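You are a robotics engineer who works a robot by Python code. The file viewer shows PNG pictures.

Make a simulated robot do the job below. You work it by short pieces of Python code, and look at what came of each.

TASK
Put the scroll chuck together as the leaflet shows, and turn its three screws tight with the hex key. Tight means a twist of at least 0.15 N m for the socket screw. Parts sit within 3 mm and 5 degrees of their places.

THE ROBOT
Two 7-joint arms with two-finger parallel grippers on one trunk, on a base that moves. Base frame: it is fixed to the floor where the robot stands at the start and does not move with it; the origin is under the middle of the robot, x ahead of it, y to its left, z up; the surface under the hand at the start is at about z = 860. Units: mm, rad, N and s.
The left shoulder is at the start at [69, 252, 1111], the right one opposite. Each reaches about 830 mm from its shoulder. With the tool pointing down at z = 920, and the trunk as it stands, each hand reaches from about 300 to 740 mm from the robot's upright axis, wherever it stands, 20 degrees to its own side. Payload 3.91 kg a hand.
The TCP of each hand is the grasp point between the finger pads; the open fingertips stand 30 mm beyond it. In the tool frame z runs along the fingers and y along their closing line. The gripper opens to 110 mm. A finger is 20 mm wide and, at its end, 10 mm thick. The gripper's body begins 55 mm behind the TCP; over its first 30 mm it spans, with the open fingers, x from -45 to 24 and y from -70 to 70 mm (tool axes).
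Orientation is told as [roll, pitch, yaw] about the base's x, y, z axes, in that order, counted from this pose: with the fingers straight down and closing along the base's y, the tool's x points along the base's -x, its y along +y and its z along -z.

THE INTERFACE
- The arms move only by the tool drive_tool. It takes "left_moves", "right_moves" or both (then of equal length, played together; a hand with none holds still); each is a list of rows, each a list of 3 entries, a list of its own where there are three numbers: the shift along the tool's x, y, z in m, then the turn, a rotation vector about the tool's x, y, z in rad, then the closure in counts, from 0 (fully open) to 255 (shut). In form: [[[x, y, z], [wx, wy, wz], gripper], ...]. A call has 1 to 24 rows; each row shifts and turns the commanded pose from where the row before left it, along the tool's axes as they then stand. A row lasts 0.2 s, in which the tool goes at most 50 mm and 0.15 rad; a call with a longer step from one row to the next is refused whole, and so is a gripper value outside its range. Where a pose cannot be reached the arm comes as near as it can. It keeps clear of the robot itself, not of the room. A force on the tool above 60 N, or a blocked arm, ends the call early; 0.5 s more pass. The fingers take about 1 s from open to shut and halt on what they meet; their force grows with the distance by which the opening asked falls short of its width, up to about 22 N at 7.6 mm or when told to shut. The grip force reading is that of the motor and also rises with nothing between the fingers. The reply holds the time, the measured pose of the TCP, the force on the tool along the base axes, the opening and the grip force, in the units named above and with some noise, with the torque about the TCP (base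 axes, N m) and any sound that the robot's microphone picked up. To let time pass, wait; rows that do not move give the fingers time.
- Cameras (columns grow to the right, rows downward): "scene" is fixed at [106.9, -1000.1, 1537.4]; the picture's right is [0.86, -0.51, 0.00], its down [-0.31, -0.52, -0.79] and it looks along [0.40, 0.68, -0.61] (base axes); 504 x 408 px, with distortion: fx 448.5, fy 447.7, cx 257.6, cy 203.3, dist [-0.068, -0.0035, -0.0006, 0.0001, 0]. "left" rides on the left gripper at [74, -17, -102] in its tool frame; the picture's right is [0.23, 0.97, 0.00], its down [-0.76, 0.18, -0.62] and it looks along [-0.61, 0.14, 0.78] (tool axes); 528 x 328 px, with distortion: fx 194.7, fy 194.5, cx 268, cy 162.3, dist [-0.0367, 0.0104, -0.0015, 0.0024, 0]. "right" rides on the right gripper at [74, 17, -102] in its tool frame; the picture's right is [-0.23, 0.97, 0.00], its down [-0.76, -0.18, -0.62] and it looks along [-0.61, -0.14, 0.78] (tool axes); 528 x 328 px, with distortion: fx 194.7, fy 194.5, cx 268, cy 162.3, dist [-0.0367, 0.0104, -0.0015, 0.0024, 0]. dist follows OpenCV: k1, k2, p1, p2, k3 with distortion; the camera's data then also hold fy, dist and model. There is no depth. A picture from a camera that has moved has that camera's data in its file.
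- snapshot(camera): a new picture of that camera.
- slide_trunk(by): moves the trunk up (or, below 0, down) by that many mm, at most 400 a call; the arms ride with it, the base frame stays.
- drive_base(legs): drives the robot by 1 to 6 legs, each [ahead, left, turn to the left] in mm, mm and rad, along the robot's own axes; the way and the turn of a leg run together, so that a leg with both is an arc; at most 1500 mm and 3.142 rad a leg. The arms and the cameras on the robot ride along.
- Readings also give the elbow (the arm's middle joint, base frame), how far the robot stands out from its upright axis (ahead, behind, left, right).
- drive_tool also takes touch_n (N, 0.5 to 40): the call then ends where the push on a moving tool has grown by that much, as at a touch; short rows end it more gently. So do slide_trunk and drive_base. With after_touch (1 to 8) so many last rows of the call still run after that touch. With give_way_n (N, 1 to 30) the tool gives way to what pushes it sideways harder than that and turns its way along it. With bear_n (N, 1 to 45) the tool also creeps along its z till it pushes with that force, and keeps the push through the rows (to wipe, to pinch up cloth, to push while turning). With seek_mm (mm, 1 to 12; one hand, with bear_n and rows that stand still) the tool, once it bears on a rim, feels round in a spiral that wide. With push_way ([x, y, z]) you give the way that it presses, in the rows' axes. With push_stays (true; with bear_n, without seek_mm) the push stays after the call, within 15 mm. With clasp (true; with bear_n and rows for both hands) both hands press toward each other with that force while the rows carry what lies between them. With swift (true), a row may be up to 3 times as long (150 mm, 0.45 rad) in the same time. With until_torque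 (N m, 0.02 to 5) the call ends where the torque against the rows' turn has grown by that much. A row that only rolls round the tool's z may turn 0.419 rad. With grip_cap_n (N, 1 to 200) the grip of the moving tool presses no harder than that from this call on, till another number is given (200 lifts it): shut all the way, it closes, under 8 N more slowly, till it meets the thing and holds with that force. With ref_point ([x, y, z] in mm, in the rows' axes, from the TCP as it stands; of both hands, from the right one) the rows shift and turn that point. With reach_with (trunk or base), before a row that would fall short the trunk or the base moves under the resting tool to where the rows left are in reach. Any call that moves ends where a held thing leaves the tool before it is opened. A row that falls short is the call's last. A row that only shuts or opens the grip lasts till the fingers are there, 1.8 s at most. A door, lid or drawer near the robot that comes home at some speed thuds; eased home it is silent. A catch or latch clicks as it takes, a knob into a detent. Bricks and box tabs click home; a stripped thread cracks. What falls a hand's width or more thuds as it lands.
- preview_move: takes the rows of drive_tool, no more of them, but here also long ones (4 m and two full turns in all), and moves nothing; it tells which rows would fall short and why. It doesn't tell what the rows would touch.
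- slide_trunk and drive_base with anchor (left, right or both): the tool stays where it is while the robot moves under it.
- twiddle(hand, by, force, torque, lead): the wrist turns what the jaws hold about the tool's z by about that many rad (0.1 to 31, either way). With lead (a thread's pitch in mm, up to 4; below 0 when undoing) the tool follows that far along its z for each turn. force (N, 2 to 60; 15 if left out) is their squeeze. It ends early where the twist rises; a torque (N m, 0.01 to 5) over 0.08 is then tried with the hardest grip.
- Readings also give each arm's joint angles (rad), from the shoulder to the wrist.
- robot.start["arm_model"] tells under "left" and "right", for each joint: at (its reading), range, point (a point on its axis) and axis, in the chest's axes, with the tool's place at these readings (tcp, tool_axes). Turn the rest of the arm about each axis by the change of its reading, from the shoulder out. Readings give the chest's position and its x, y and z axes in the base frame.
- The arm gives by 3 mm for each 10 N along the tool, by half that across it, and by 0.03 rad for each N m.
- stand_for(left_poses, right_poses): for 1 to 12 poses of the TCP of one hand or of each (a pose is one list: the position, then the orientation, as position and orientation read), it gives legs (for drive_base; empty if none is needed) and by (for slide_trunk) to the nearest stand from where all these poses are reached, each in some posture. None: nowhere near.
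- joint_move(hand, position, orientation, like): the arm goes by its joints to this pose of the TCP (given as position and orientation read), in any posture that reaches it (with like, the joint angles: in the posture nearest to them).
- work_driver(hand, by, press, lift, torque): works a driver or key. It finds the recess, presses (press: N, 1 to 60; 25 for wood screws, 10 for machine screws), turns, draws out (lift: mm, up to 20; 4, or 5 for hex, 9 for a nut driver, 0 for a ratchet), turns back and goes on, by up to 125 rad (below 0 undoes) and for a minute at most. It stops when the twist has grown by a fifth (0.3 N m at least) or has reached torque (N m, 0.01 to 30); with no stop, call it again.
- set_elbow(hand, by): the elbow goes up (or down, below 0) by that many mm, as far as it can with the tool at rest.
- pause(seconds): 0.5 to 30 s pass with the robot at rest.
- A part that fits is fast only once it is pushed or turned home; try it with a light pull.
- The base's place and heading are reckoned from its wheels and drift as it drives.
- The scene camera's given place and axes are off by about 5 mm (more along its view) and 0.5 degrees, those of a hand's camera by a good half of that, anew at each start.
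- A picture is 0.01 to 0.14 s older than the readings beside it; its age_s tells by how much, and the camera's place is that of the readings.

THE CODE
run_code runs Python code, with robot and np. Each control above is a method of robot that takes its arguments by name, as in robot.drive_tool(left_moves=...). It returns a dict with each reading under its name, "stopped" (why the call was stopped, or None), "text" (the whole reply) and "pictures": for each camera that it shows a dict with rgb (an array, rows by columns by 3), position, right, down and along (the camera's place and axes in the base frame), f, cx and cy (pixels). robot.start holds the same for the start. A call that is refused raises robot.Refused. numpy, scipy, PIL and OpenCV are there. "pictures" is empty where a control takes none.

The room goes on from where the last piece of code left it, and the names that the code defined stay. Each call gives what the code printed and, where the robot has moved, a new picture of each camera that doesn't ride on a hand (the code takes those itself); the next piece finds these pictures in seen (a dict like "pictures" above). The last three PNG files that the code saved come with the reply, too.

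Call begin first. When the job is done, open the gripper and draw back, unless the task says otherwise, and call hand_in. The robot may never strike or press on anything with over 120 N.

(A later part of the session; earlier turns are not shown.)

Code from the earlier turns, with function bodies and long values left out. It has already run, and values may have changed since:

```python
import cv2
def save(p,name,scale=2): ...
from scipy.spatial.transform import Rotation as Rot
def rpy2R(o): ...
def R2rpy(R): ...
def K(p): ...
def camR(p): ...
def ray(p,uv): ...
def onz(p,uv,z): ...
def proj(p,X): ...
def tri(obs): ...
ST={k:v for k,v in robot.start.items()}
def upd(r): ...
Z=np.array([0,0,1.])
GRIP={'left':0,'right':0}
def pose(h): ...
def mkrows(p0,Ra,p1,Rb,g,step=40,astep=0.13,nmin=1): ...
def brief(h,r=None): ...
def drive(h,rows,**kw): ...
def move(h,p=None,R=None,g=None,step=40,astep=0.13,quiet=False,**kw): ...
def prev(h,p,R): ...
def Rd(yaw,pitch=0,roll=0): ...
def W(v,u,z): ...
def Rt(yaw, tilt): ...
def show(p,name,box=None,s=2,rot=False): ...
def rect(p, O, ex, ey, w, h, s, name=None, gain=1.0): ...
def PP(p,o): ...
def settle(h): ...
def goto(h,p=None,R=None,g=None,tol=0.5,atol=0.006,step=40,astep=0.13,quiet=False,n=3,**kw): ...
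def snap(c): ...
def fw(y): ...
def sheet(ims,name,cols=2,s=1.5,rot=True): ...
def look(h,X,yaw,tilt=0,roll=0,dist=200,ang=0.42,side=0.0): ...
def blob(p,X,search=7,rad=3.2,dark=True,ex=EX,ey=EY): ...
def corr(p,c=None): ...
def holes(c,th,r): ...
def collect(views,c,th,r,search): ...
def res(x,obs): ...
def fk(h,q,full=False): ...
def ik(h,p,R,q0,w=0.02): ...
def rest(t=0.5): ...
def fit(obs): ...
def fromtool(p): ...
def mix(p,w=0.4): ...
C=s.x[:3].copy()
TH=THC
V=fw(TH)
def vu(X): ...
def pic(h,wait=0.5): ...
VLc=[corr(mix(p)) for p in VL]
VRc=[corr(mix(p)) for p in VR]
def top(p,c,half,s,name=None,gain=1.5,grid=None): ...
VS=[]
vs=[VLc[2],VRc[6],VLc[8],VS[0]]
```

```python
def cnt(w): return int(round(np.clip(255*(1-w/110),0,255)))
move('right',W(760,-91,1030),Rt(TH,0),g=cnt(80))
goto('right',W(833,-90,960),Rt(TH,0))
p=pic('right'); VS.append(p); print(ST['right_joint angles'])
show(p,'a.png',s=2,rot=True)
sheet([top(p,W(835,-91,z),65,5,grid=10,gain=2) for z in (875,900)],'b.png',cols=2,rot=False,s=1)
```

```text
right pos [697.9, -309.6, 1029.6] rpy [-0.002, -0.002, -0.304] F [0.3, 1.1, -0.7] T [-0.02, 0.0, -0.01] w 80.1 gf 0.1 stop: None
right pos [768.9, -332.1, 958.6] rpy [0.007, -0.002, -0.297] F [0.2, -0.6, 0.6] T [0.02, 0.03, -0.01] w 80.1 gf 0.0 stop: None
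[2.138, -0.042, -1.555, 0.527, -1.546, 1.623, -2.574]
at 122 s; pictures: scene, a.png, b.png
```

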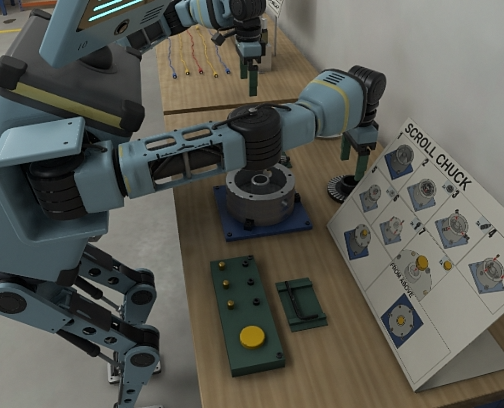

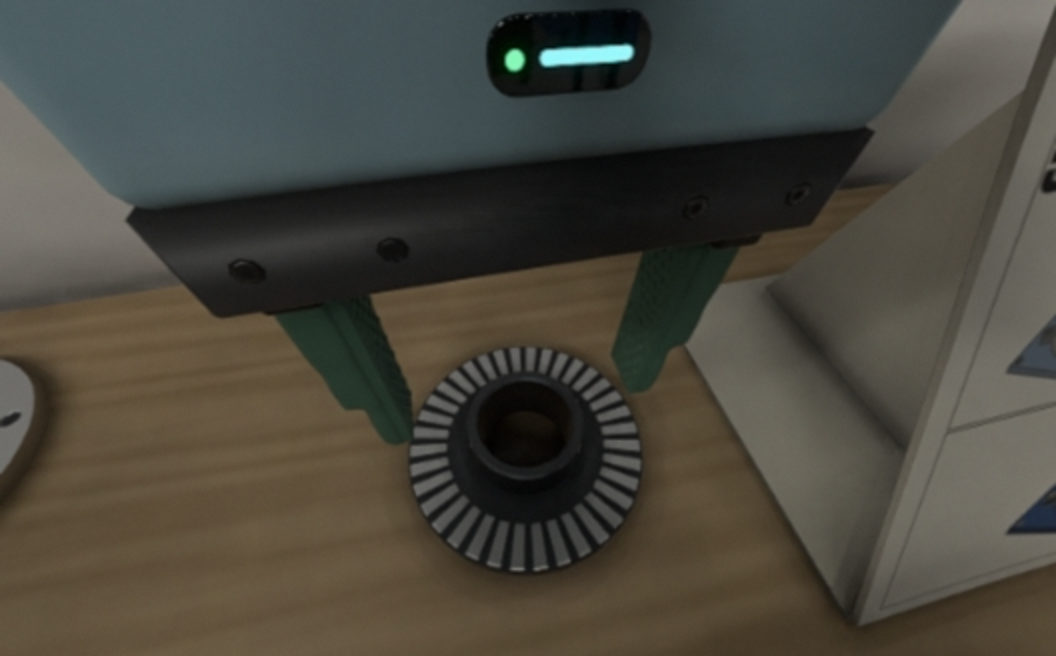

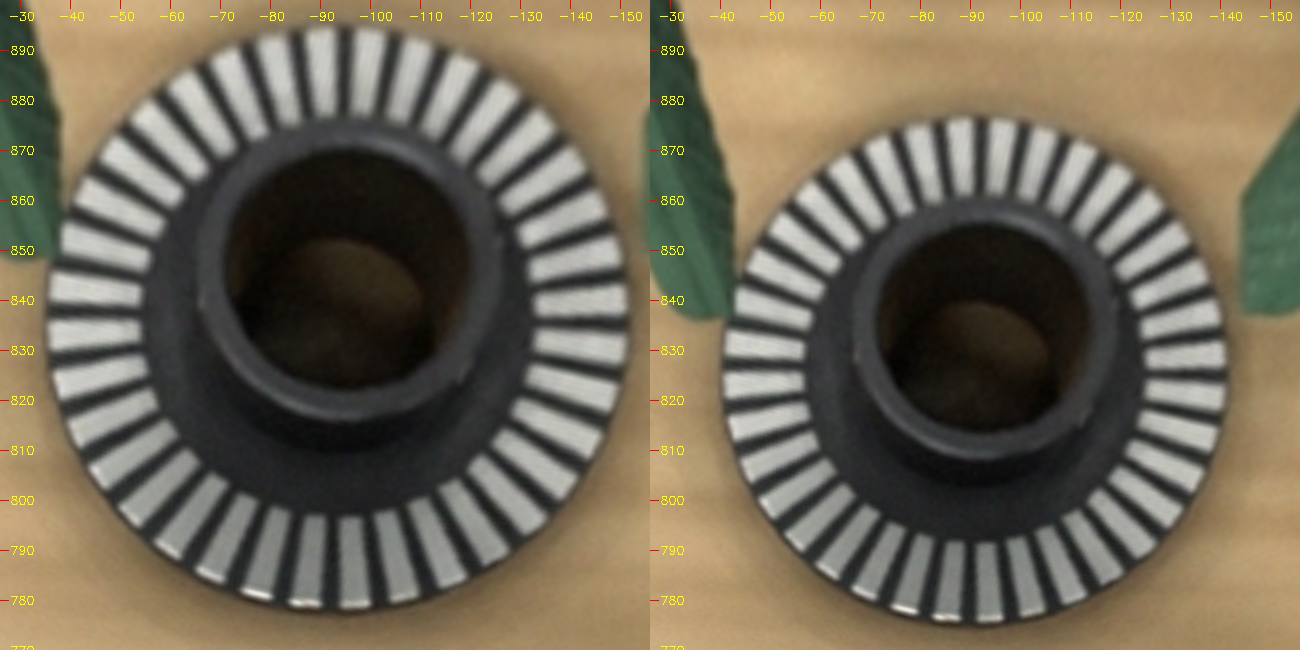

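```python
goto('right',W(835.5,-93.2,935),Rt(TH,0),g=cnt(72))
move('right',W(835.5,-93.2,910),Rt(TH,0),touch_n=6)
goto('right',W(835.5,-93.2,910),Rt(TH,0))
def grip(h,g,**kw):
    r=drive(h,[[[0,0,0],[0,0,0],int(g)]],**kw); r=drive(h,[[[0,0,0],[0,0,0],int(g)]]*2); brief(h); return r
grip('right',255)
move('right',W(835.5,-93.2,935),step=10)
rest();brief('right')
p=pic('right');show(p,'a.png',s=2,rot=True)
```

```text
right pos [770.9, -336.0, 935.3] rpy [0.0, 0.003, -0.304] F [-0.4, -1.0, -0.1] T [0.01, -0.01, 0.01] w 72.3 gf 0.1 stop: None
right pos [770.7, -335.6, 909.5] rpy [-0.001, -0.004, -0.294] F [-0.3, 0.0, -0.6] T [-0.07, -0.01, 0.01] w 72.3 gf 0.1 stop: None
right pos [770.3, -335.6, 908.6] rpy [0.003, -0.005, -0.302] F [0.0, -0.4, -0.2] T [0.03, -0.01, 0.0] w 72.3 gf 0.1 stop: None
right pos [769.4, -336.4, 908.6] rpy [0.001, -0.003, -0.302] F [-3.2, -1.8, 0.2] T [0.01, -0.01, 0.02] w 53.7 gf 22.4 stop: None
right pos [773.0, -334.2, 933.4] rpy [0.001, -0.002, -0.301] F [-0.2, -0.3, -10.3] T [0.02, 0.04, -0.01] w 53.7 gf 22.4 stop: None
right pos [772.2, -335.4, 934.5] rpy [0.001, -0.002, -0.301] F [0.7, 0.1, -9.8] T [0.01, 0.03, -0.02] w 53.7 gf 21.4 stop: None
at 136 s; pictures: scene, a.png
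```

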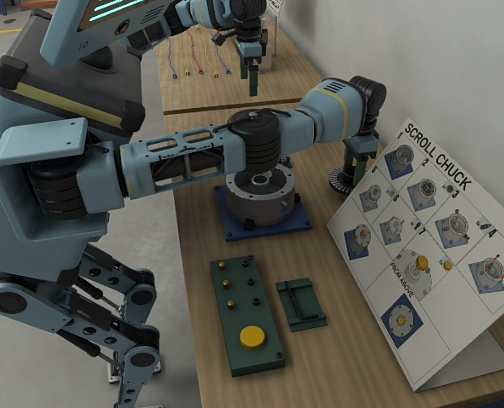

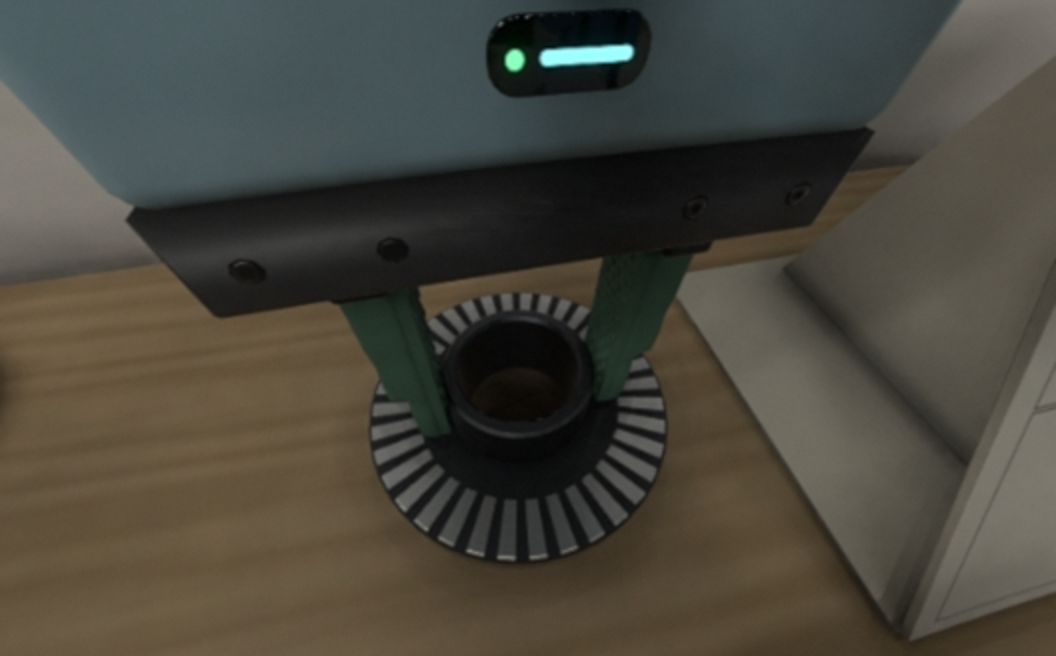

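```python
move('right',W(825,-93,975),Rt(TH,0),step=15)
move('right',W(780,-95,1025),Rt(TH,0),step=20)
move('right',C+Z*78,Rt(TH,0),step=25)
goto('right',C+Z*65,Rt(TH,0))
p=pic('right');show(p,'a.png',s=2,rot=True)
tp,tR=pose('right')
def circ(im,c,half,s,X,r,col=(255,0,0)):
    a=vu(np.array(X))-vu(np.array(c)); x=(half-a[1])*s-.5; y=(half-a[0])*s-.5
    cv2.circle(im,(int(x*16),int(y*16)),int(r*s*16),col,1,cv2.LINE_AA,4); return im
ims=[]
for dz,r in ((33.6,58),(10,27)):
    c=tp-Z*dz; im=top(p,c,70,5,grid=10,gain=2); ims.append(circ(im,c,70,5,c,r))
sheet(ims,'b.png',cols=2,rot=False,s=1)
```

```text
right pos [762.0, -331.7, 976.4] rpy [0.001, -0.004, -0.302] F [-0.2, -0.1, -10.8] T [0.03, 0.04, 0.0] w 53.7 gf 22.4 stop: None
right pos [715.0, -322.5, 1024.6] rpy [0.001, -0.004, -0.302] F [0.0, 0.4, -10.3] T [-0.01, 0.02, -0.01] w 53.7 gf 22.0 stop: None
right pos [537.6, -281.0, 1028.0] rpy [0.004, 0.004, -0.294] F [-0.1, 0.1, -9.6] T [0.05, 0.05, 0.01] w 53.7 gf 22.3 stop: None
right pos [539.5, -281.5, 1012.4] rpy [-0.001, 0.0, -0.302] F [-0.4, 0.0, -10.7] T [0.0, 0.02, 0.0] w 53.7 gf 22.4 stop: None
at 142 s; pictures: scene, a.png, b.png
```

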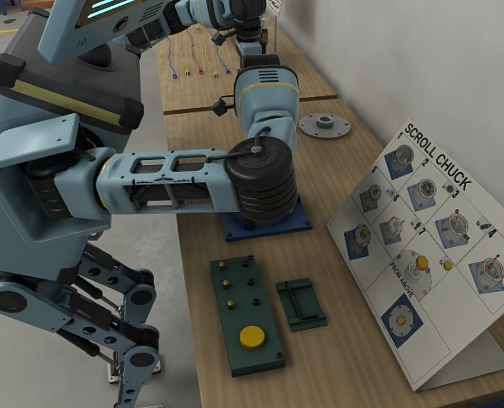

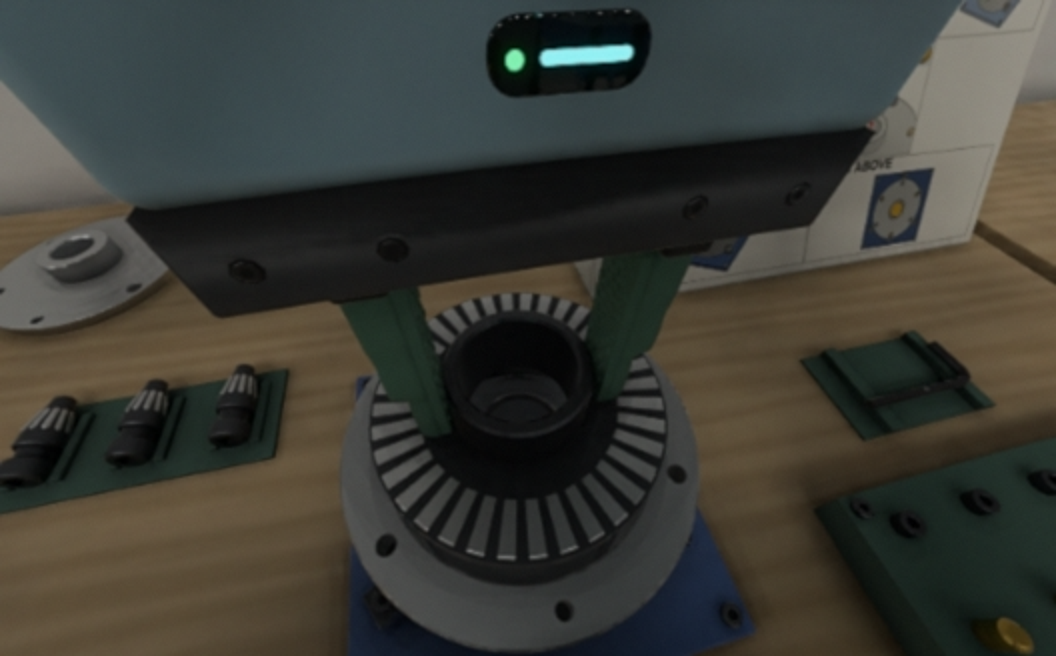

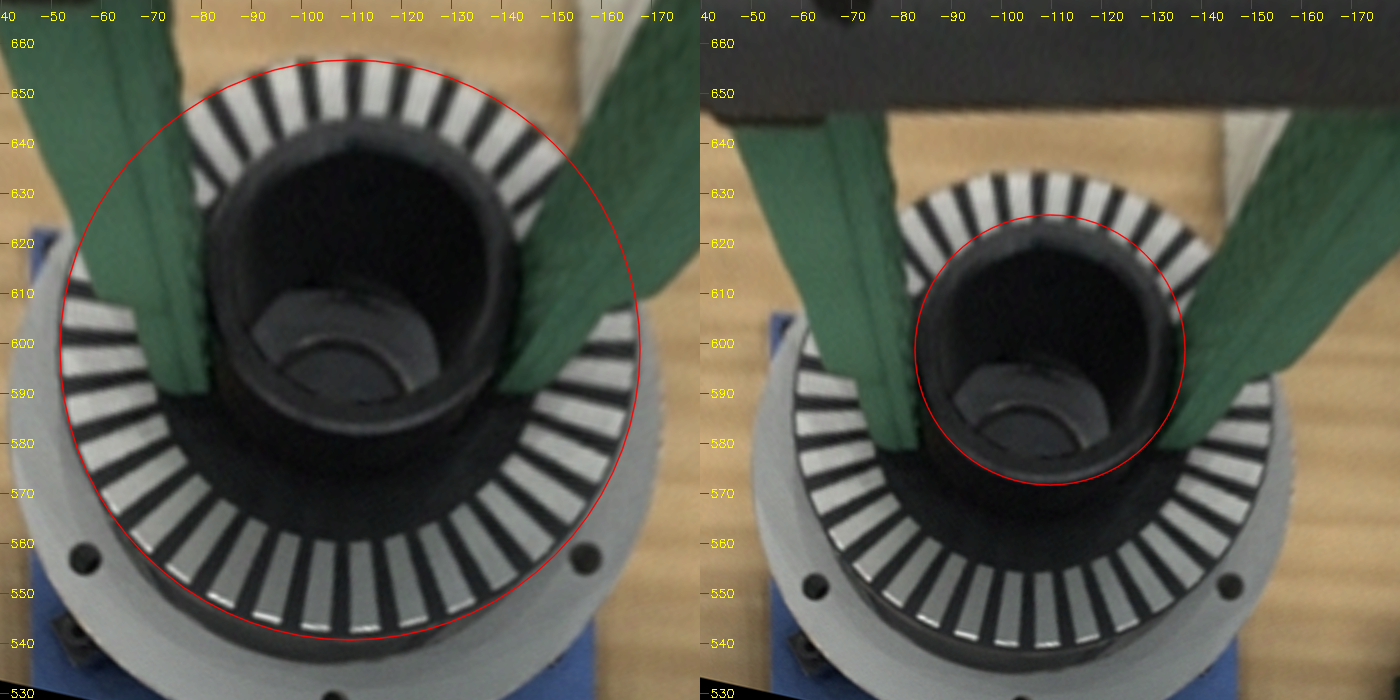

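```python
r=move('right',C+Z*35,step=5,touch_n=6); print(r['text'][:300])
if not r['stopped']:
    r=move('right',C-Z*15,step=5,touch_n=6); print(r['text'][:300])
rest();brief('right')
p=pic('right');show(p,'a.png',s=2,rot=True)
```

```text
right pos [539.3, -280.3, 997.0] rpy [-0.001, 0.0, -0.302] F [-0.2, -0.5, -10.2] T [-0.03, 0.04, 0.0] w 53.7 gf 21.9 stop: stopped in row 5 (right hand): the force on the tool changed by as much as was asked; the commanded pose now lies on the row's line, as far along as the tool got
time_s: 143.8
left_position: [676.5, 20.1, 1058.6]
left_orientation: [0.004, 0.001, -0.303]
left_wrist_force: [-0.8, -0.3, 0.9]
left_torque: [0.01, 0.01, -0.03]
left_gripper_width: 110.1
left_grip_force: 0.1
left_joint angles: [2.297, 0.846, -1.452, 1.84, 1.796, -1.808, 1.026]
left_elbow: [580.3, 29
right pos [539.4, -280.2, 997.1] rpy [-0.001, 0.0, -0.302] F [-1.4, -1.3, -8.2] T [-0.02, 0.05, 0.0] w 53.7 gf 21.8 stop: None
at 145 s; pictures: scene, a.png
```

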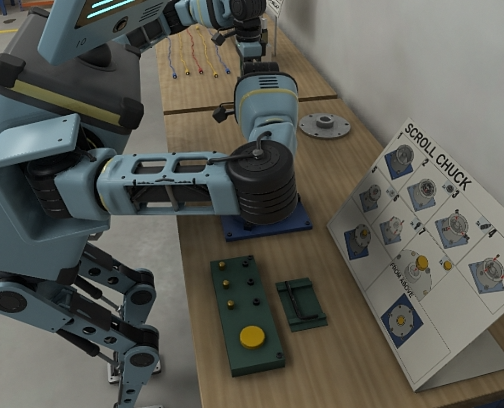

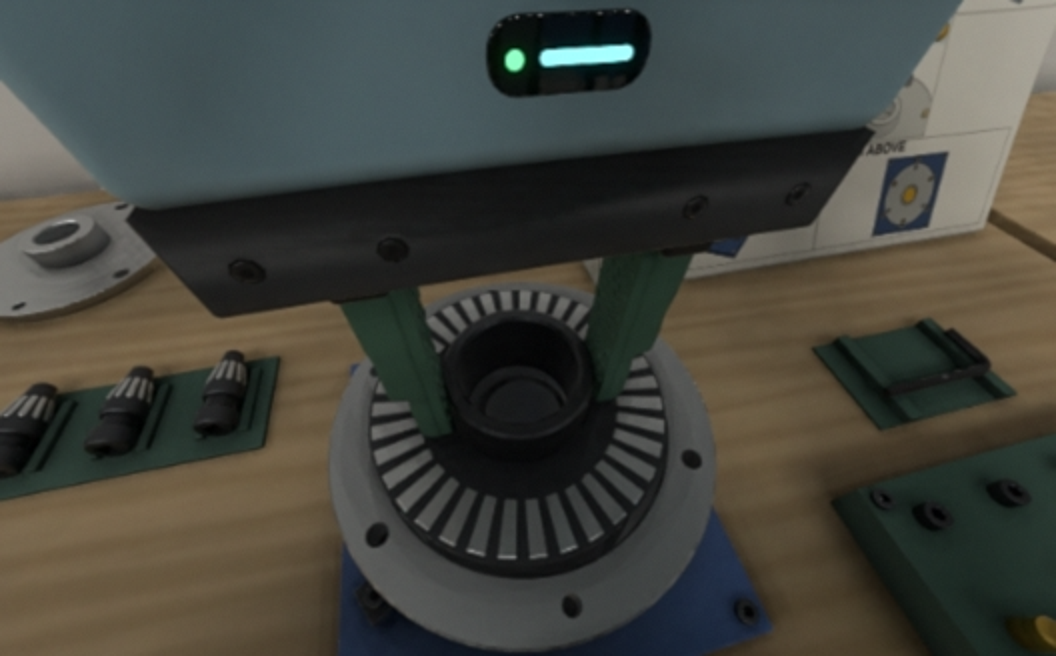

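```python
goto('right',C+Z*51-V*0.5,Rt(TH,0),tol=0.3)
still=lambda h,n=3:[[[0,0,0],[0,0,0],GRIP[h]]]*n
r=drive('right',still('right',6),bear_n=6,seek_mm=3);brief('right'); print(r['text'][-400:])
```

```text
right pos [539.0, -281.2, 998.6] rpy [-0.004, 0.003, -0.303] F [-1.5, 0.5, -10.8] T [-0.01, 0.03, 0.01] w 53.7 gf 21.9 stop: None
right pos [537.7, -280.4, 948.8] rpy [0.0, 0.012, -0.301] F [-0.7, -0.2, -7.5] T [-0.08, 0.08, -0.01] w 53.7 gf 22.2 stop: stopped in row 6 (right hand): it sank and bears again, or is held from two sides; the commanded pose is now the measured one
1, 1.1, -46.8]
trunk travel left (down, up): [-379.0, 136.0]
robot x, y, heading: [144.9, -69.0, -0.3]
stands out: [534.0, 298.0, 551.0, 445.0]
chest position: [192.3, -86.0, 1123.8]
chest axes: [[0.8375, -0.2605, -0.4804], [0.297, 0.9549, 0.0001], [0.4587, -0.1427, 0.877]]
stopped in row 6 (right hand): it sank and bears again, or is held from two sides; the commanded pose is now the measured one
at 153 s; pictures: scene
```

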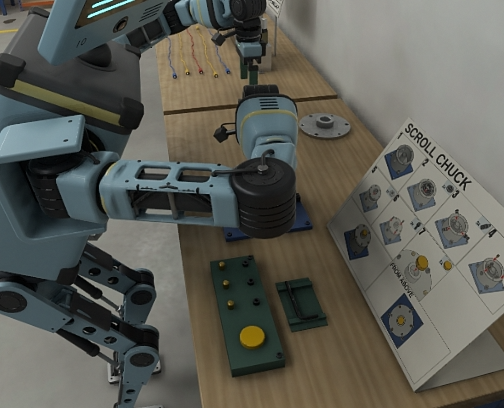

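```python
print(r['text'])
p0,_=pose('right')
r=move('right',p0-Z*12,step=2,touch_n=14)
rest();brief('right')
p=pic('right');show(p,'a.png',s=2,rot=True)
```

```text
time_s: 153.4
left_position: [676.9, 19.5, 1060.1]
left_orientation: [0.004, 0.001, -0.303]
left_wrist_force: [0.9, 0.1, 0.0]
left_mean force: [-0.1, 0.04, -0.02]
left_torque: [-0.02, 0.0, 0.02]
left_gripper_width: 110.1
left_grip_force: 0.2
left_joint angles: [2.297, 0.846, -1.452, 1.84, 1.796, -1.808, 1.026]
left_elbow: [580.3, 296.7, 1172.2]
right_position: [537.7, -280.4, 948.8]
right_orientation: [0.0, 0.012, -0.301]
right_wrist_force: [-0.7, -0.2, -7.5]
right_mean force: [-0.33, 0.07, -8.63]
right_torque: [-0.08, 0.08, -0.01]
right_gripper_width: 53.7
right_grip_force: 22.2
right_joint angles: [2.115, 0.503, -1.545, 1.955, -1.506, 1.602, -1.688]
right_elbow: [387.9, -547.6, 1128.5]
right joints allow a turn about the tool's z of: [4.712, -1.222]
the right tool went since the first touch: [-2.1, 1.1, -46.8]
trunk travel left (down, up): [-379.0, 136.0]
robot x, y, heading: [144.9, -69.0, -0.3]
stands out: [534.0, 298.0, 551.0, 445.0]
chest position: [192.3, -86.0, 1123.8]
chest axes: [[0.8375, -0.2605, -0.4804], [0.297, 0.9549, 0.0001], [0.4587, -0.1427, 0.877]]
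stopped in row 6 (right hand): it sank and bears again, or is held from two sides; the commanded pose is now the measured one
right pos [538.1, -280.7, 948.8] rpy [0.001, 0.012, -0.3] F [-0.4, -0.5, -8.1] T [0.01, 0.09, 0.01] w 53.7 gf 22.5 stop: stopped in row 4 (right hand): the force on the tool changed by as much as was asked; the commanded pose now lies on the row's line, as far along as the tool got
right pos [538.2, -280.6, 948.8] rpy [0.001, 0.01, -0.303] F [0.8, -1.1, -10.0] T [0.02, 0.01, -0.01] w 53.7 gf 21.9 stop: None
at 156 s; pictures: scene, a.png
```

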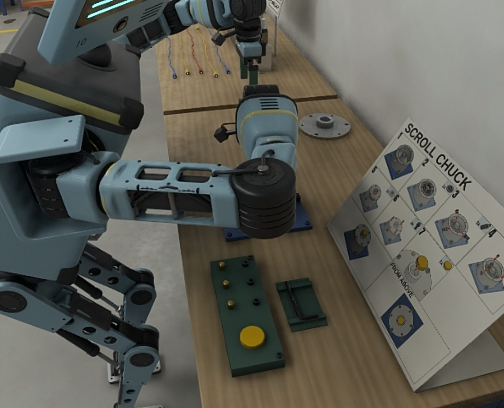

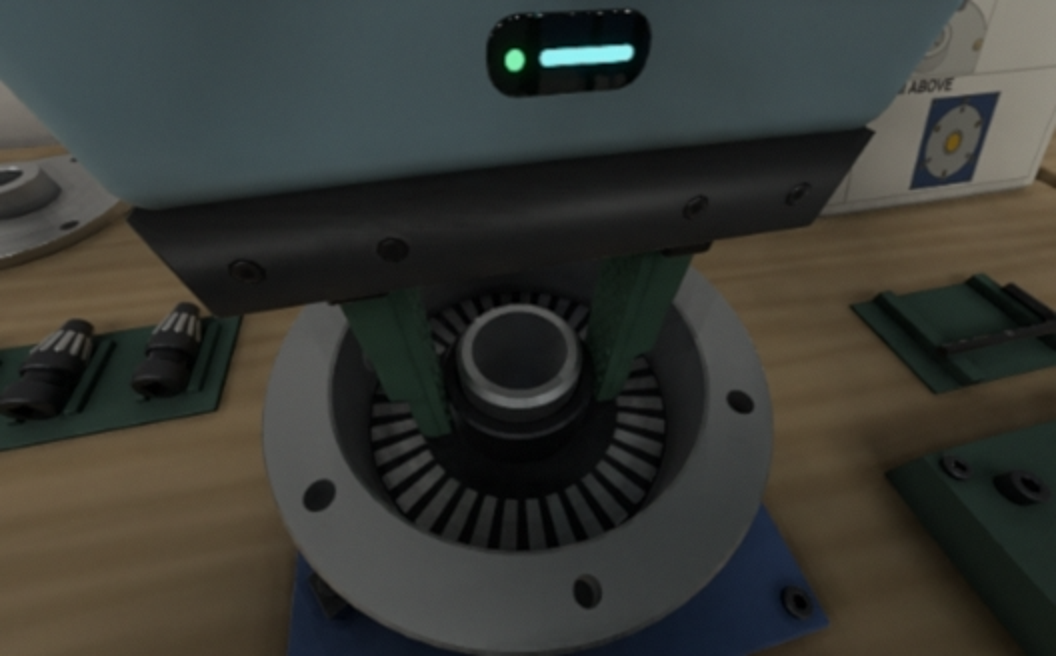

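```python
grip('right',cnt(66))
p0,_=pose('right')
move('right',p0+Z*80,step=15)
move('right',C+Z*75-V*20,Rt(TH,0),g=0)
pS=pic('right')
a=top(pS,np.r_[C[:2],915.2],90,4,grid=10,gain=2); circ(a,np.r_[C[:2],915.2],90,4,C,57.5)
b=top(pS,C,90,4,grid=10,gain=2); circ(b,C,90,4,C,80);circ(b,C,90,4,C,61)
sheet([a,b],'a.png',rot=False,s=1)
def side(p,k,r=80,zc=925,half=30,s=8,gain=1.8):
    n=fw(TH+np.pi+k*2*np.pi/3); t=np.cross(Z,n); c=np.r_[C[:2],zc]+n*r
    im=rect(p,c-t*half+Z*half,t,-Z,2*half,2*half,s,None,gain).copy()
    for g in range(-20,21,10):
        cv2.line(im,(int((half+g)*s),0),(int((half+g)*s),10),(255,0,0),1); cv2.line(im,(0,int((half-g)*s)),(10,int((half-g)*s)),(255,0,0),1); cv2.putText(im,'%d'%(zc+g),(12,int((half-g)*s)+4),0,0.4,(255,255,0),1)
    return im
sheet([side(VLc[4],0),side(VRc[3],0)],'b.png',rot=False,s=1)
```

```text
right pos [538.7, -278.9, 948.2] rpy [0.002, 0.012, -0.3] F [-0.5, 0.3, 0.1] T [-0.01, -0.03, -0.03] w 65.6 gf 0.2 stop: None
right pos [539.7, -281.5, 1029.5] rpy [0.002, 0.012, -0.3] F [-1.0, -0.5, -0.8] T [0.03, 0.03, 0.0] w 65.6 gf 0.1 stop: None
right pos [519.6, -274.0, 1020.9] rpy [-0.002, -0.004, -0.302] F [0.1, 0.5, 0.3] T [0.01, 0.04, 0.02] w 109.8 gf 0.0 stop: None
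at 161 s; pictures: scene, a.png, b.png
```

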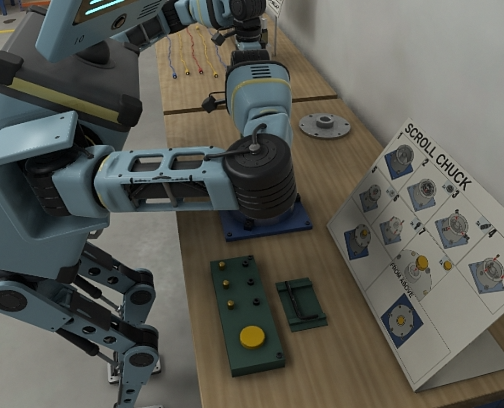

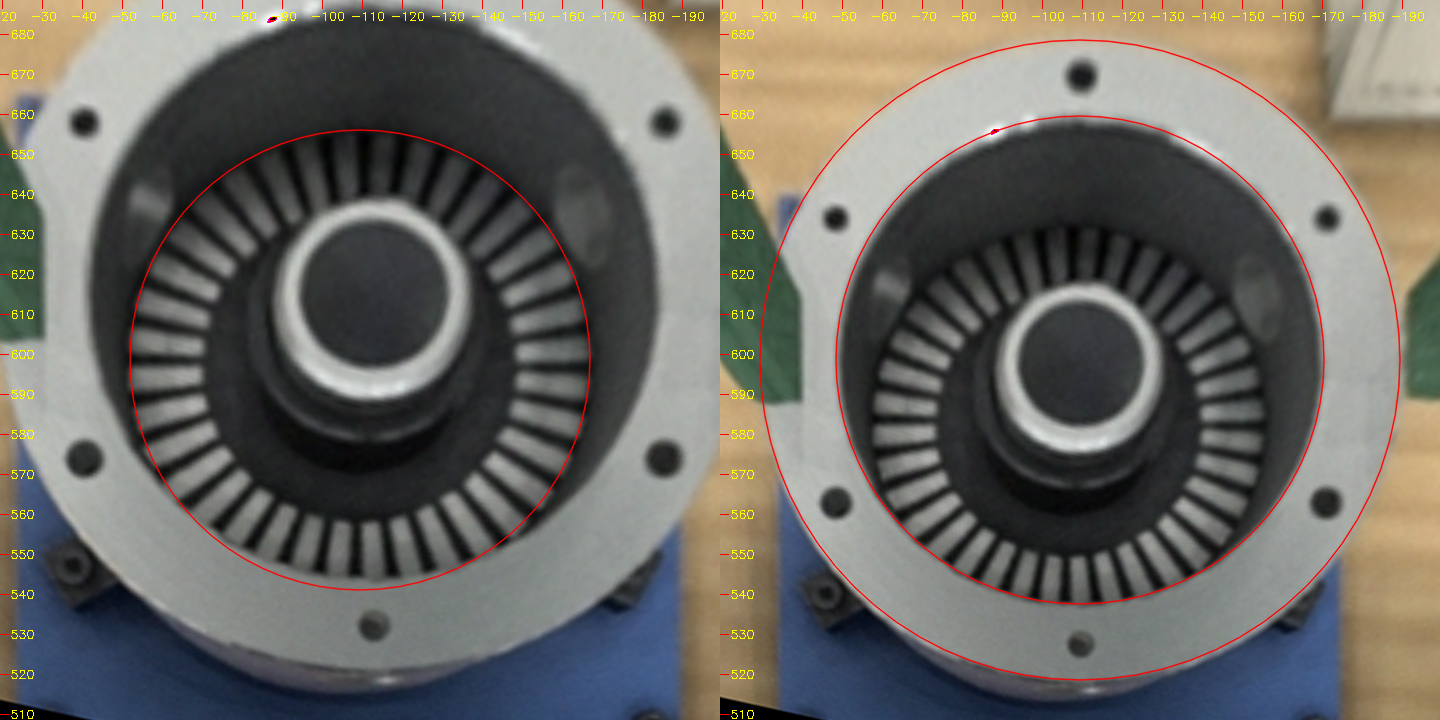

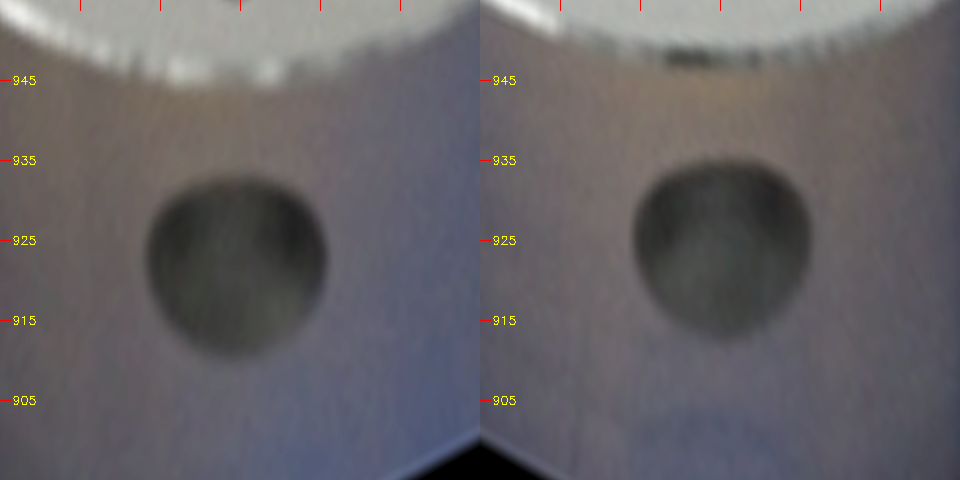

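```python
VH=[]
for yaw,k in ((TH+0.85,2),(TH-0.9,1)):
    n=fw(TH+np.pi+k*2*np.pi/3); X=np.r_[C[:2],925]+n*45
    tp,R=look('right',X,yaw,tilt=0.3,dist=220,ang=0.5,side=-0.08); print(vu(tp))
    tp[2]=max(tp[2],1000)
    r=prev('right',tp,R)
    if 'every row' not in r['text']: continue
    move('right',tp,R); VH.append(pic('right'))
sheet([side(p,k,r=60,gain=3) for p,k in zip(VH,(2,1))],'a.png',rot=False,s=1)
sheet([p['rgb'] for p in VH],'b.png')
ims=[]
for z in (911,915):
  for p in VH+[pS]:
    c=np.r_[C[:2],z]; ims.append(circ(circ(top(p,c,65,4,gain=3).copy(),c,65,4,C,57.5),c,65,4,C,39))
sheet(ims,'c.png',cols=3,rot=False,s=1)
```

```text
[ 583.45 -112.49 1002.21]
every row is in reach
right pos [524.9, -280.1, 1002.9] rpy [0.001, -0.302, 0.554] F [0.3, 0.1, 0.5] T [0.01, -0.03, 0.01] w 109.8 gf 0.1 stop: None
[ 586.51 -103.79 1002.21]
every row is in reach
right pos [527.8, -273.4, 1003.0] rpy [0.0, -0.3, -1.198] F [0.1, -0.6, -0.5] T [-0.01, -0.02, -0.01] w 109.8 gf 0.1 stop: None
at 167 s; pictures: scene, a.png, b.png, c.png
```

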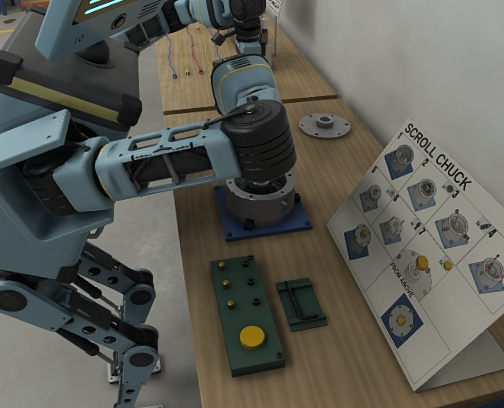

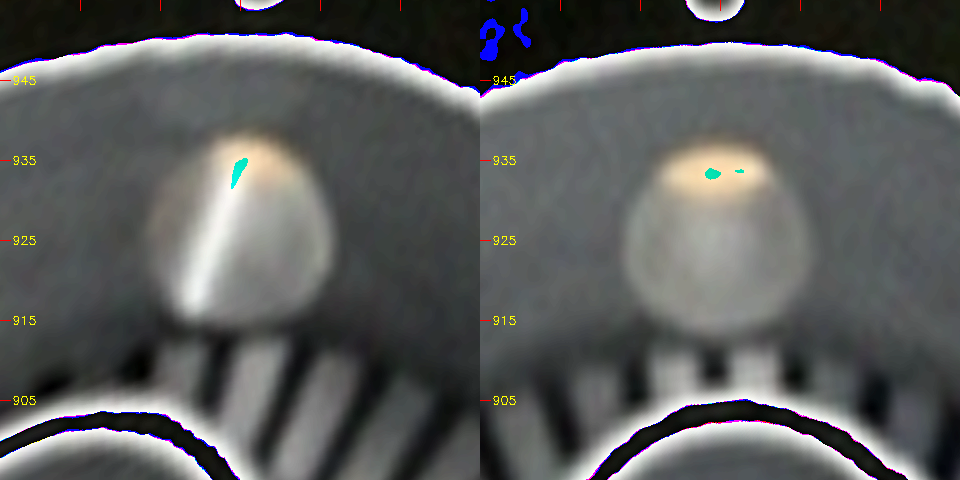

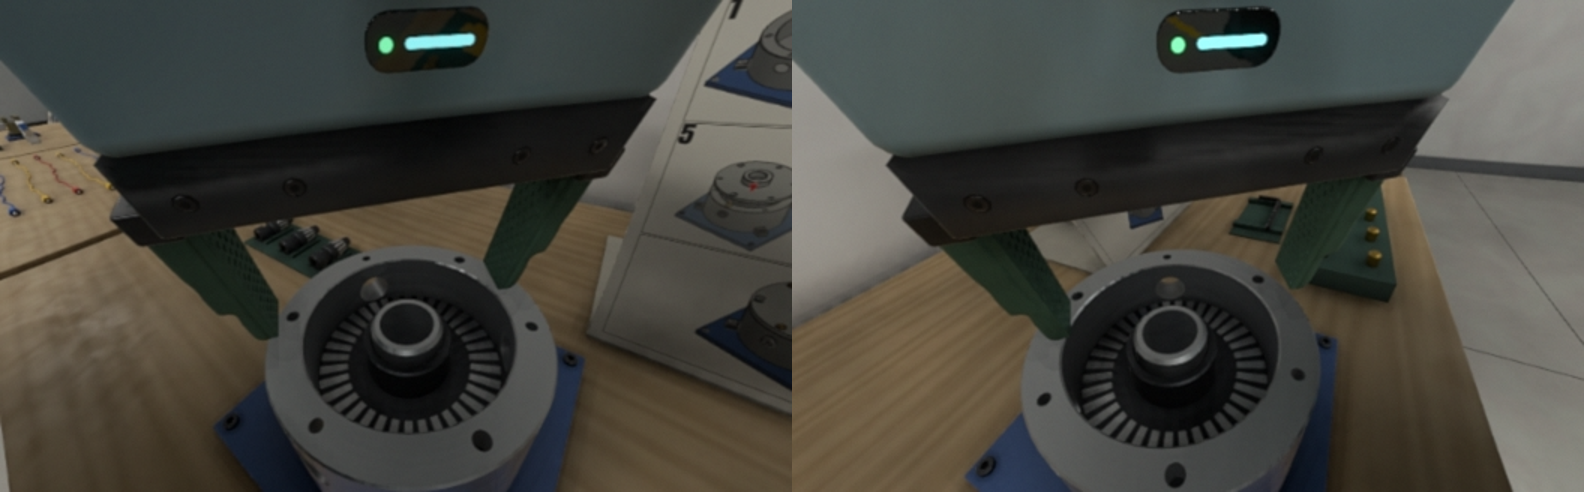

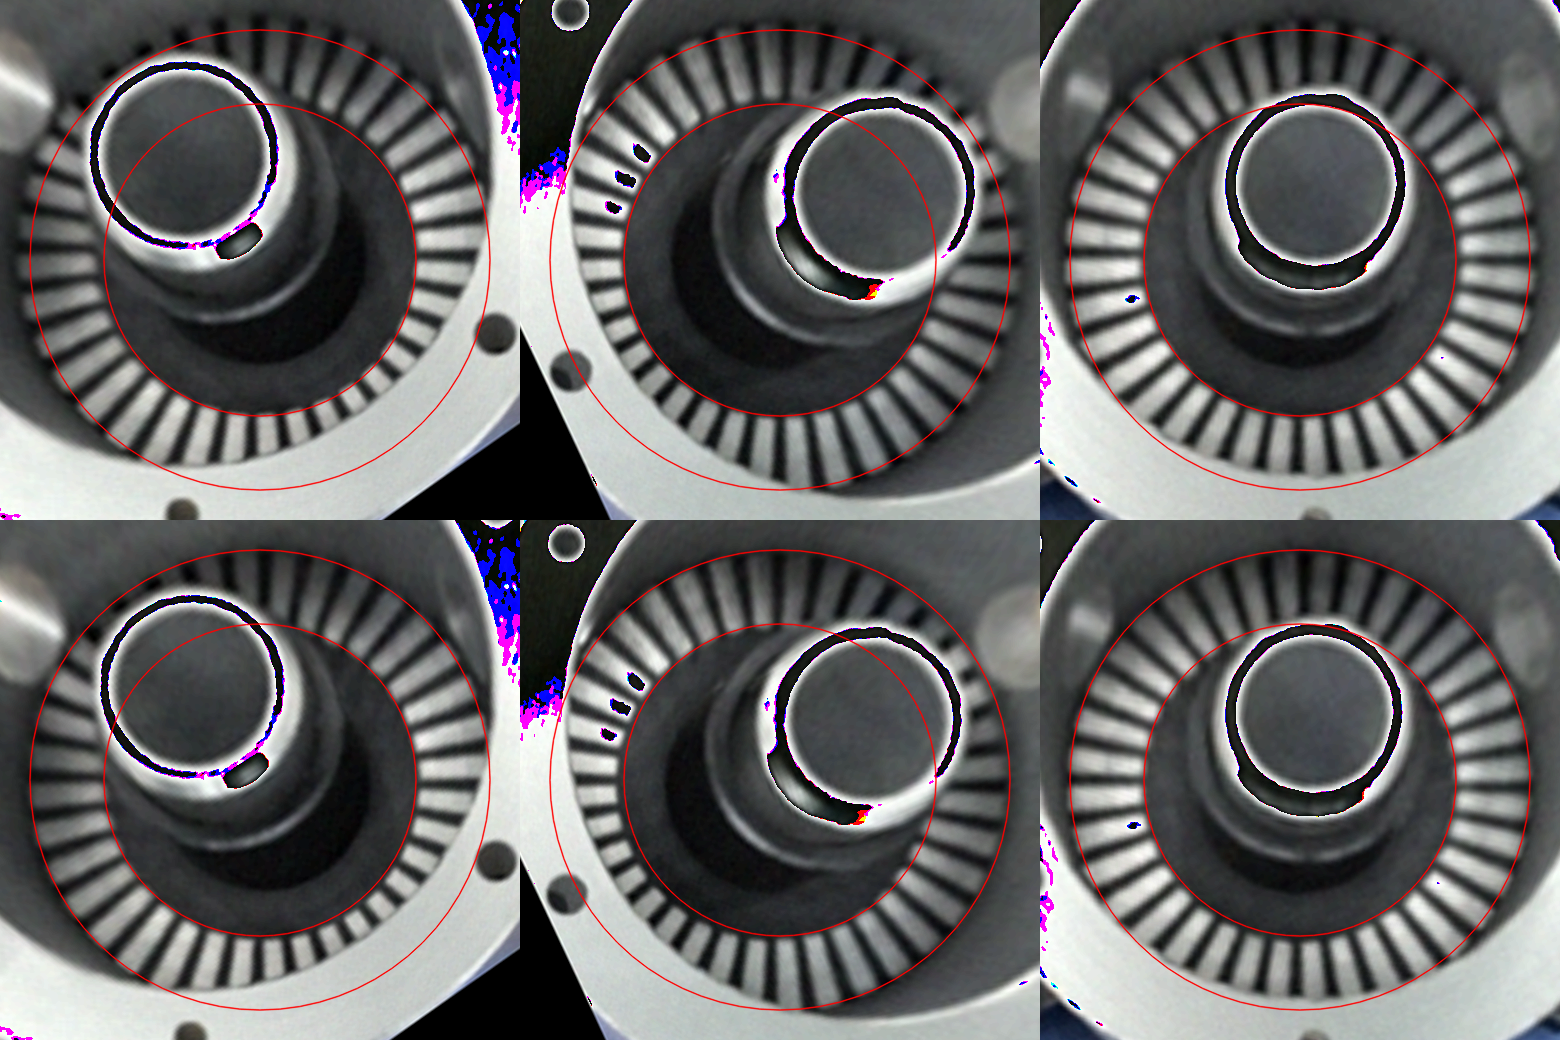

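```python
_rect=rect
def rect(p,O,ex,ey,w,h,s,name=None,gain=1.0): return _rect(p,O,ex,ey,w,h,s,name,float(gain))
move('right',W(580,-120,1050),Rt(TH,0))
RPARK=W(500,-400,1050)
move('right',RPARK,Rt(TH,0))
move('left',W(669,191.4,960),Rt(TH,0),g=cnt(40))
goto('left',W(669,191.4,925),Rt(TH,0))
p=pic('left');show(p,'a.png',s=2,rot=True)
top(p,W(690,191.4,875.5),50,8,'b.png',grid=10,gain=2);
```

```text
right pos [519.1, -286.0, 1050.2] rpy [0.001, 0.004, -0.302] F [0.2, -0.4, -0.2] T [0.0, 0.01, 0.02] w 109.8 gf 0.1 stop: None
right pos [356.0, -529.4, 1051.6] rpy [-0.003, -0.006, -0.301] F [0.3, -0.2, 0.2] T [0.01, 0.03, 0.01] w 109.8 gf 0.0 stop: None
left pos [696.0, -15.6, 962.4] rpy [0.004, 0.005, -0.304] F [-0.4, -1.2, -0.7] T [-0.02, 0.03, -0.03] w 39.9 gf 0.0 stop: None
left pos [696.4, -15.6, 924.6] rpy [0.002, -0.006, -0.303] F [-0.3, 0.6, 0.2] T [0.02, -0.02, -0.01] w 39.9 gf 0.2 stop: None
at 177 s; pictures: scene, a.png, b.png
```

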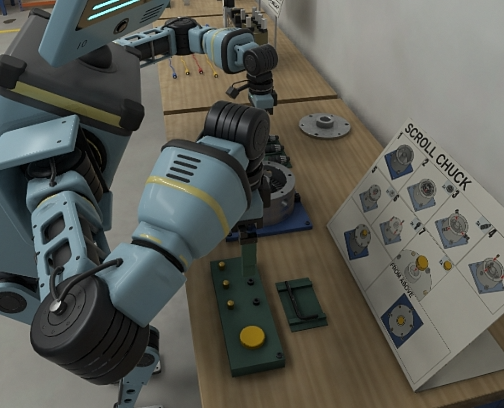

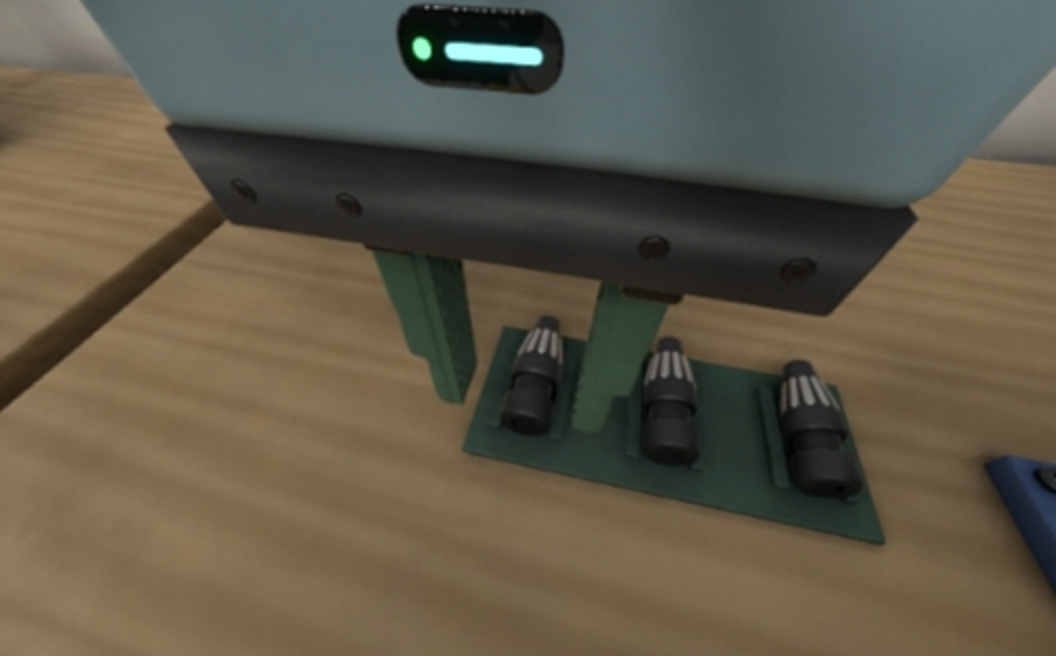

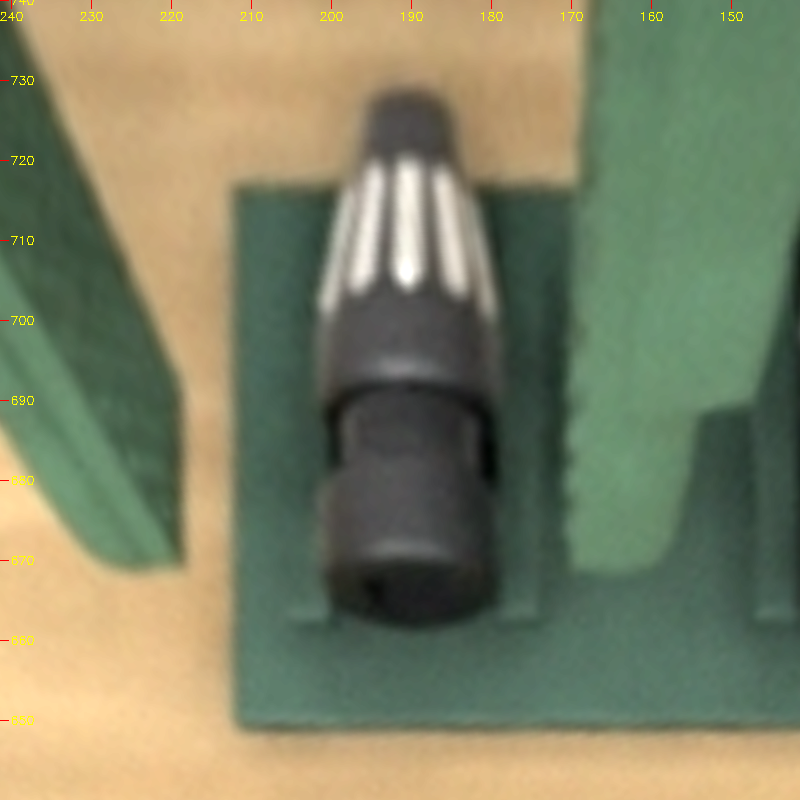

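```python
def takepinion(h,u,R,v=669.0,z=901):
    goto(h,W(v,u,915),R,g=cnt(34),tol=0.4)
    r=move(h,W(v,u,z),R,step=5,touch_n=4)
    if r['stopped']: return
    goto(h,W(v,u,z),R,tol=0.4)
    grip(h,255)
    g=pose(h); print('grasp at',vu(g[0]))
    move(h,g[0]+Z*30,g[1],step=8)
    return g
g1=takepinion('left',190.5,Rt(TH,0))
p=pic('left');brief('left');show(p,'a.png',s=2,rot=True)
tp,_=pose('left')
top(p,tp-Z*25.5+V*20,50,8,'b.png',grid=10,gain=2);print(vu(tp))
```

```text
left pos [694.8, -14.3, 916.9] rpy [-0.001, 0.001, -0.295] F [0.9, -0.1, -0.3] T [0.02, 0.02, 0.01] w 34.0 gf 0.1 stop: None
left pos [695.0, -18.0, 898.8] rpy [0.0, 0.001, -0.303] F [1.0, -0.2, 0.9] T [0.0, -0.03, -0.03] w 34.0 gf 0.0 stop: None
left pos [696.9, -16.9, 901.1] rpy [-0.001, -0.002, -0.294] F [-0.1, 0.8, 0.3] T [0.0, -0.01, -0.01] w 34.0 gf 0.0 stop: None
left pos [696.9, -16.9, 901.1] rpy [-0.001, -0.002, -0.294] F [0.2, -0.1, -0.8] T [-0.02, -0.02, -0.06] w 21.1 gf 21.6 stop: None
grasp at [670.79 189.73 901.1 ]
left pos [697.2, -17.2, 931.9] rpy [-0.001, -0.002, -0.294] F [-0.1, 0.3, -1.3] T [0.01, -0.01, 0.0] w 21.1 gf 22.2 stop: None
left pos [697.4, -17.2, 931.8] rpy [-0.001, -0.002, -0.294] F [0.1, -0.2, -1.5] T [0.03, -0.02, -0.01] w 21.1 gf 21.9 stop: None
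[671.36 189.59 931.8 ]
at 188 s; pictures: scene, a.png, b.png
```

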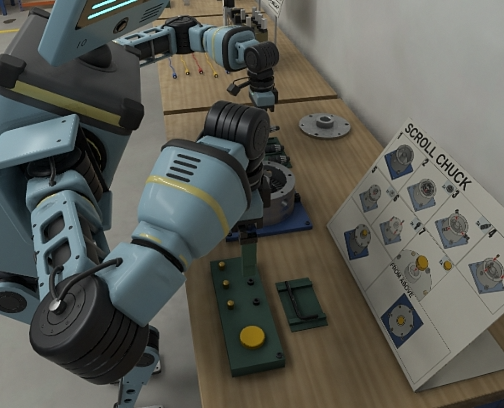

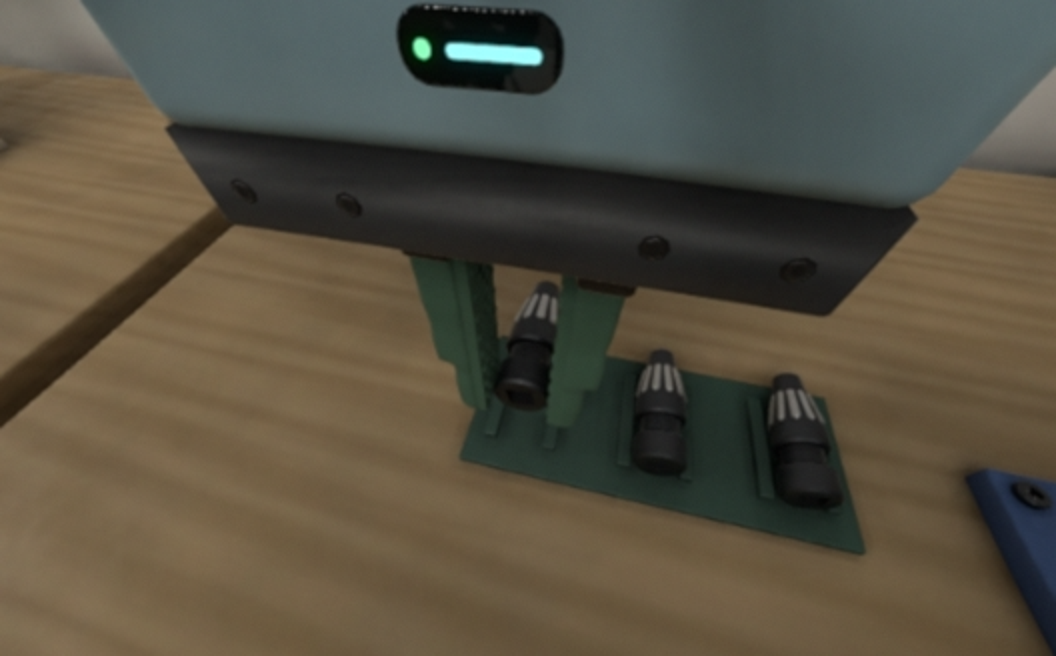

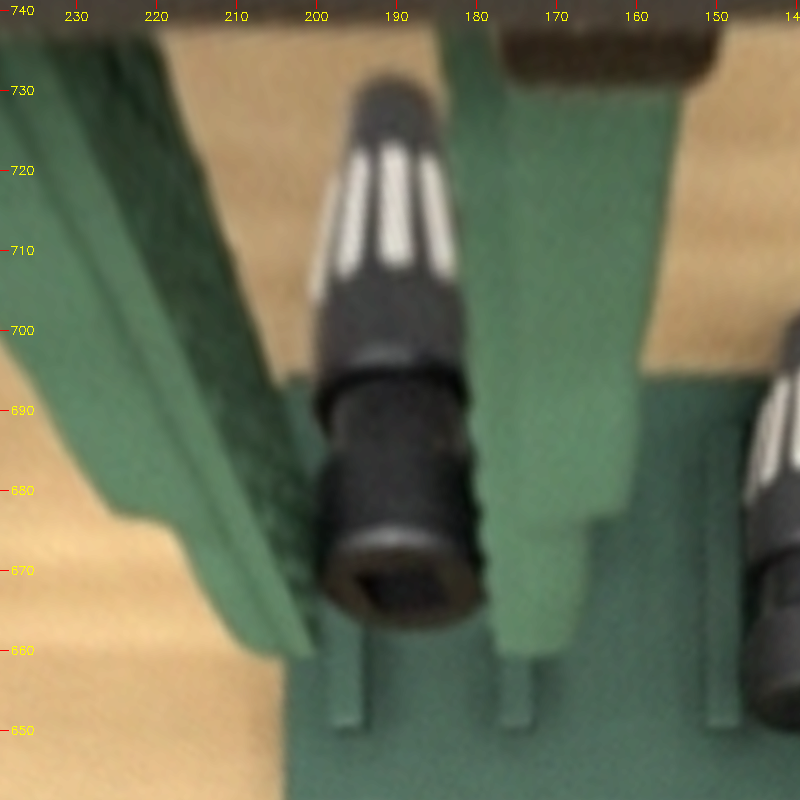

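```python
def goto(h,p=None,R=None,g=None,tol=0.6,atol=0.008,step=40,astep=0.13,quiet=False,n=3,log=False,**kw):
    p0,Ra=pose(h)
    p=p0 if p is None else np.array(p,float); R=Ra if R is None else R
    r=move(h,p,R,g,step,astep,quiet=True,**kw)
    if r['stopped']: brief(h); return r
    for i in range(n+1):
        r=settle(h)
        q,Q=pose(h); e=np.linalg.norm(q-p); rv=Rot.from_matrix(Q.T@R).as_rotvec(); a=np.linalg.norm(rv)
        if log: print('  err',vu(q-p),np.round(rv,3).tolist())
        if (e<tol and a<atol) or i==n: break
        if e>15 or a>0.1: print('FAR OFF',e,a,r['text'][:200]); break
        k=0.6
        r=move(h,q+(p-q)*k,Q@Rot.from_rotvec(rv*k).as_matrix(),quiet=True)
    if not quiet: brief(h)
    return r
def nk(k): return fw(TH+np.pi+k*2*np.pi/3)
ZH=924.3
def ppose(k,r,dz): return np.r_[C[:2],ZH+dz]+nk(k)*r
R2=Rt(TH-2*np.pi/3,0)
move('left',W(671,190,965),Rt(TH,0))
prev('left',ppose(2,175,40),R2)
move('left',ppose(2,175,40),R2)
goto('left',ppose(2,148,24.5),R2,log=True)
p=pic('left');show(p,'a.png',box=(150,40,400,220),s=5,rot=True)
```

```text
left pos [695.6, -18.9, 963.8] rpy [-0.001, 0.004, -0.303] F [-0.5, 0.9, -1.5] T [0.03, 0.04, -0.04] w 21.1 gf 22.3 stop: None
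every row is in reach
left pos [668.5, -160.6, 964.8] rpy [0.001, 0.005, -2.395] F [0.2, 0.2, -1.1] T [0.01, -0.05, -0.05] w 21.1 gf 22.3 stop: None
  err [ 1.4  -0.73 -0.8 ] [0.003, 0.005, 0.004]
  err [0.32 2.08 0.4 ] [0.003, 0.005, 0.004]
  err [-0.94 -0.61 -0.2 ] [0.001, -0.008, -0.004]
  err [0.34 1.35 0.7 ] [-0.005, 0.003, -0.003]
left pos [648.9, -179.6, 949.5] rpy [-0.005, -0.003, -2.397] F [0.0, -0.4, -2.2] T [0.02, -0.04, -0.01] w 21.1 gf 21.8 stop: None
at 198 s; pictures: scene, a.png
```

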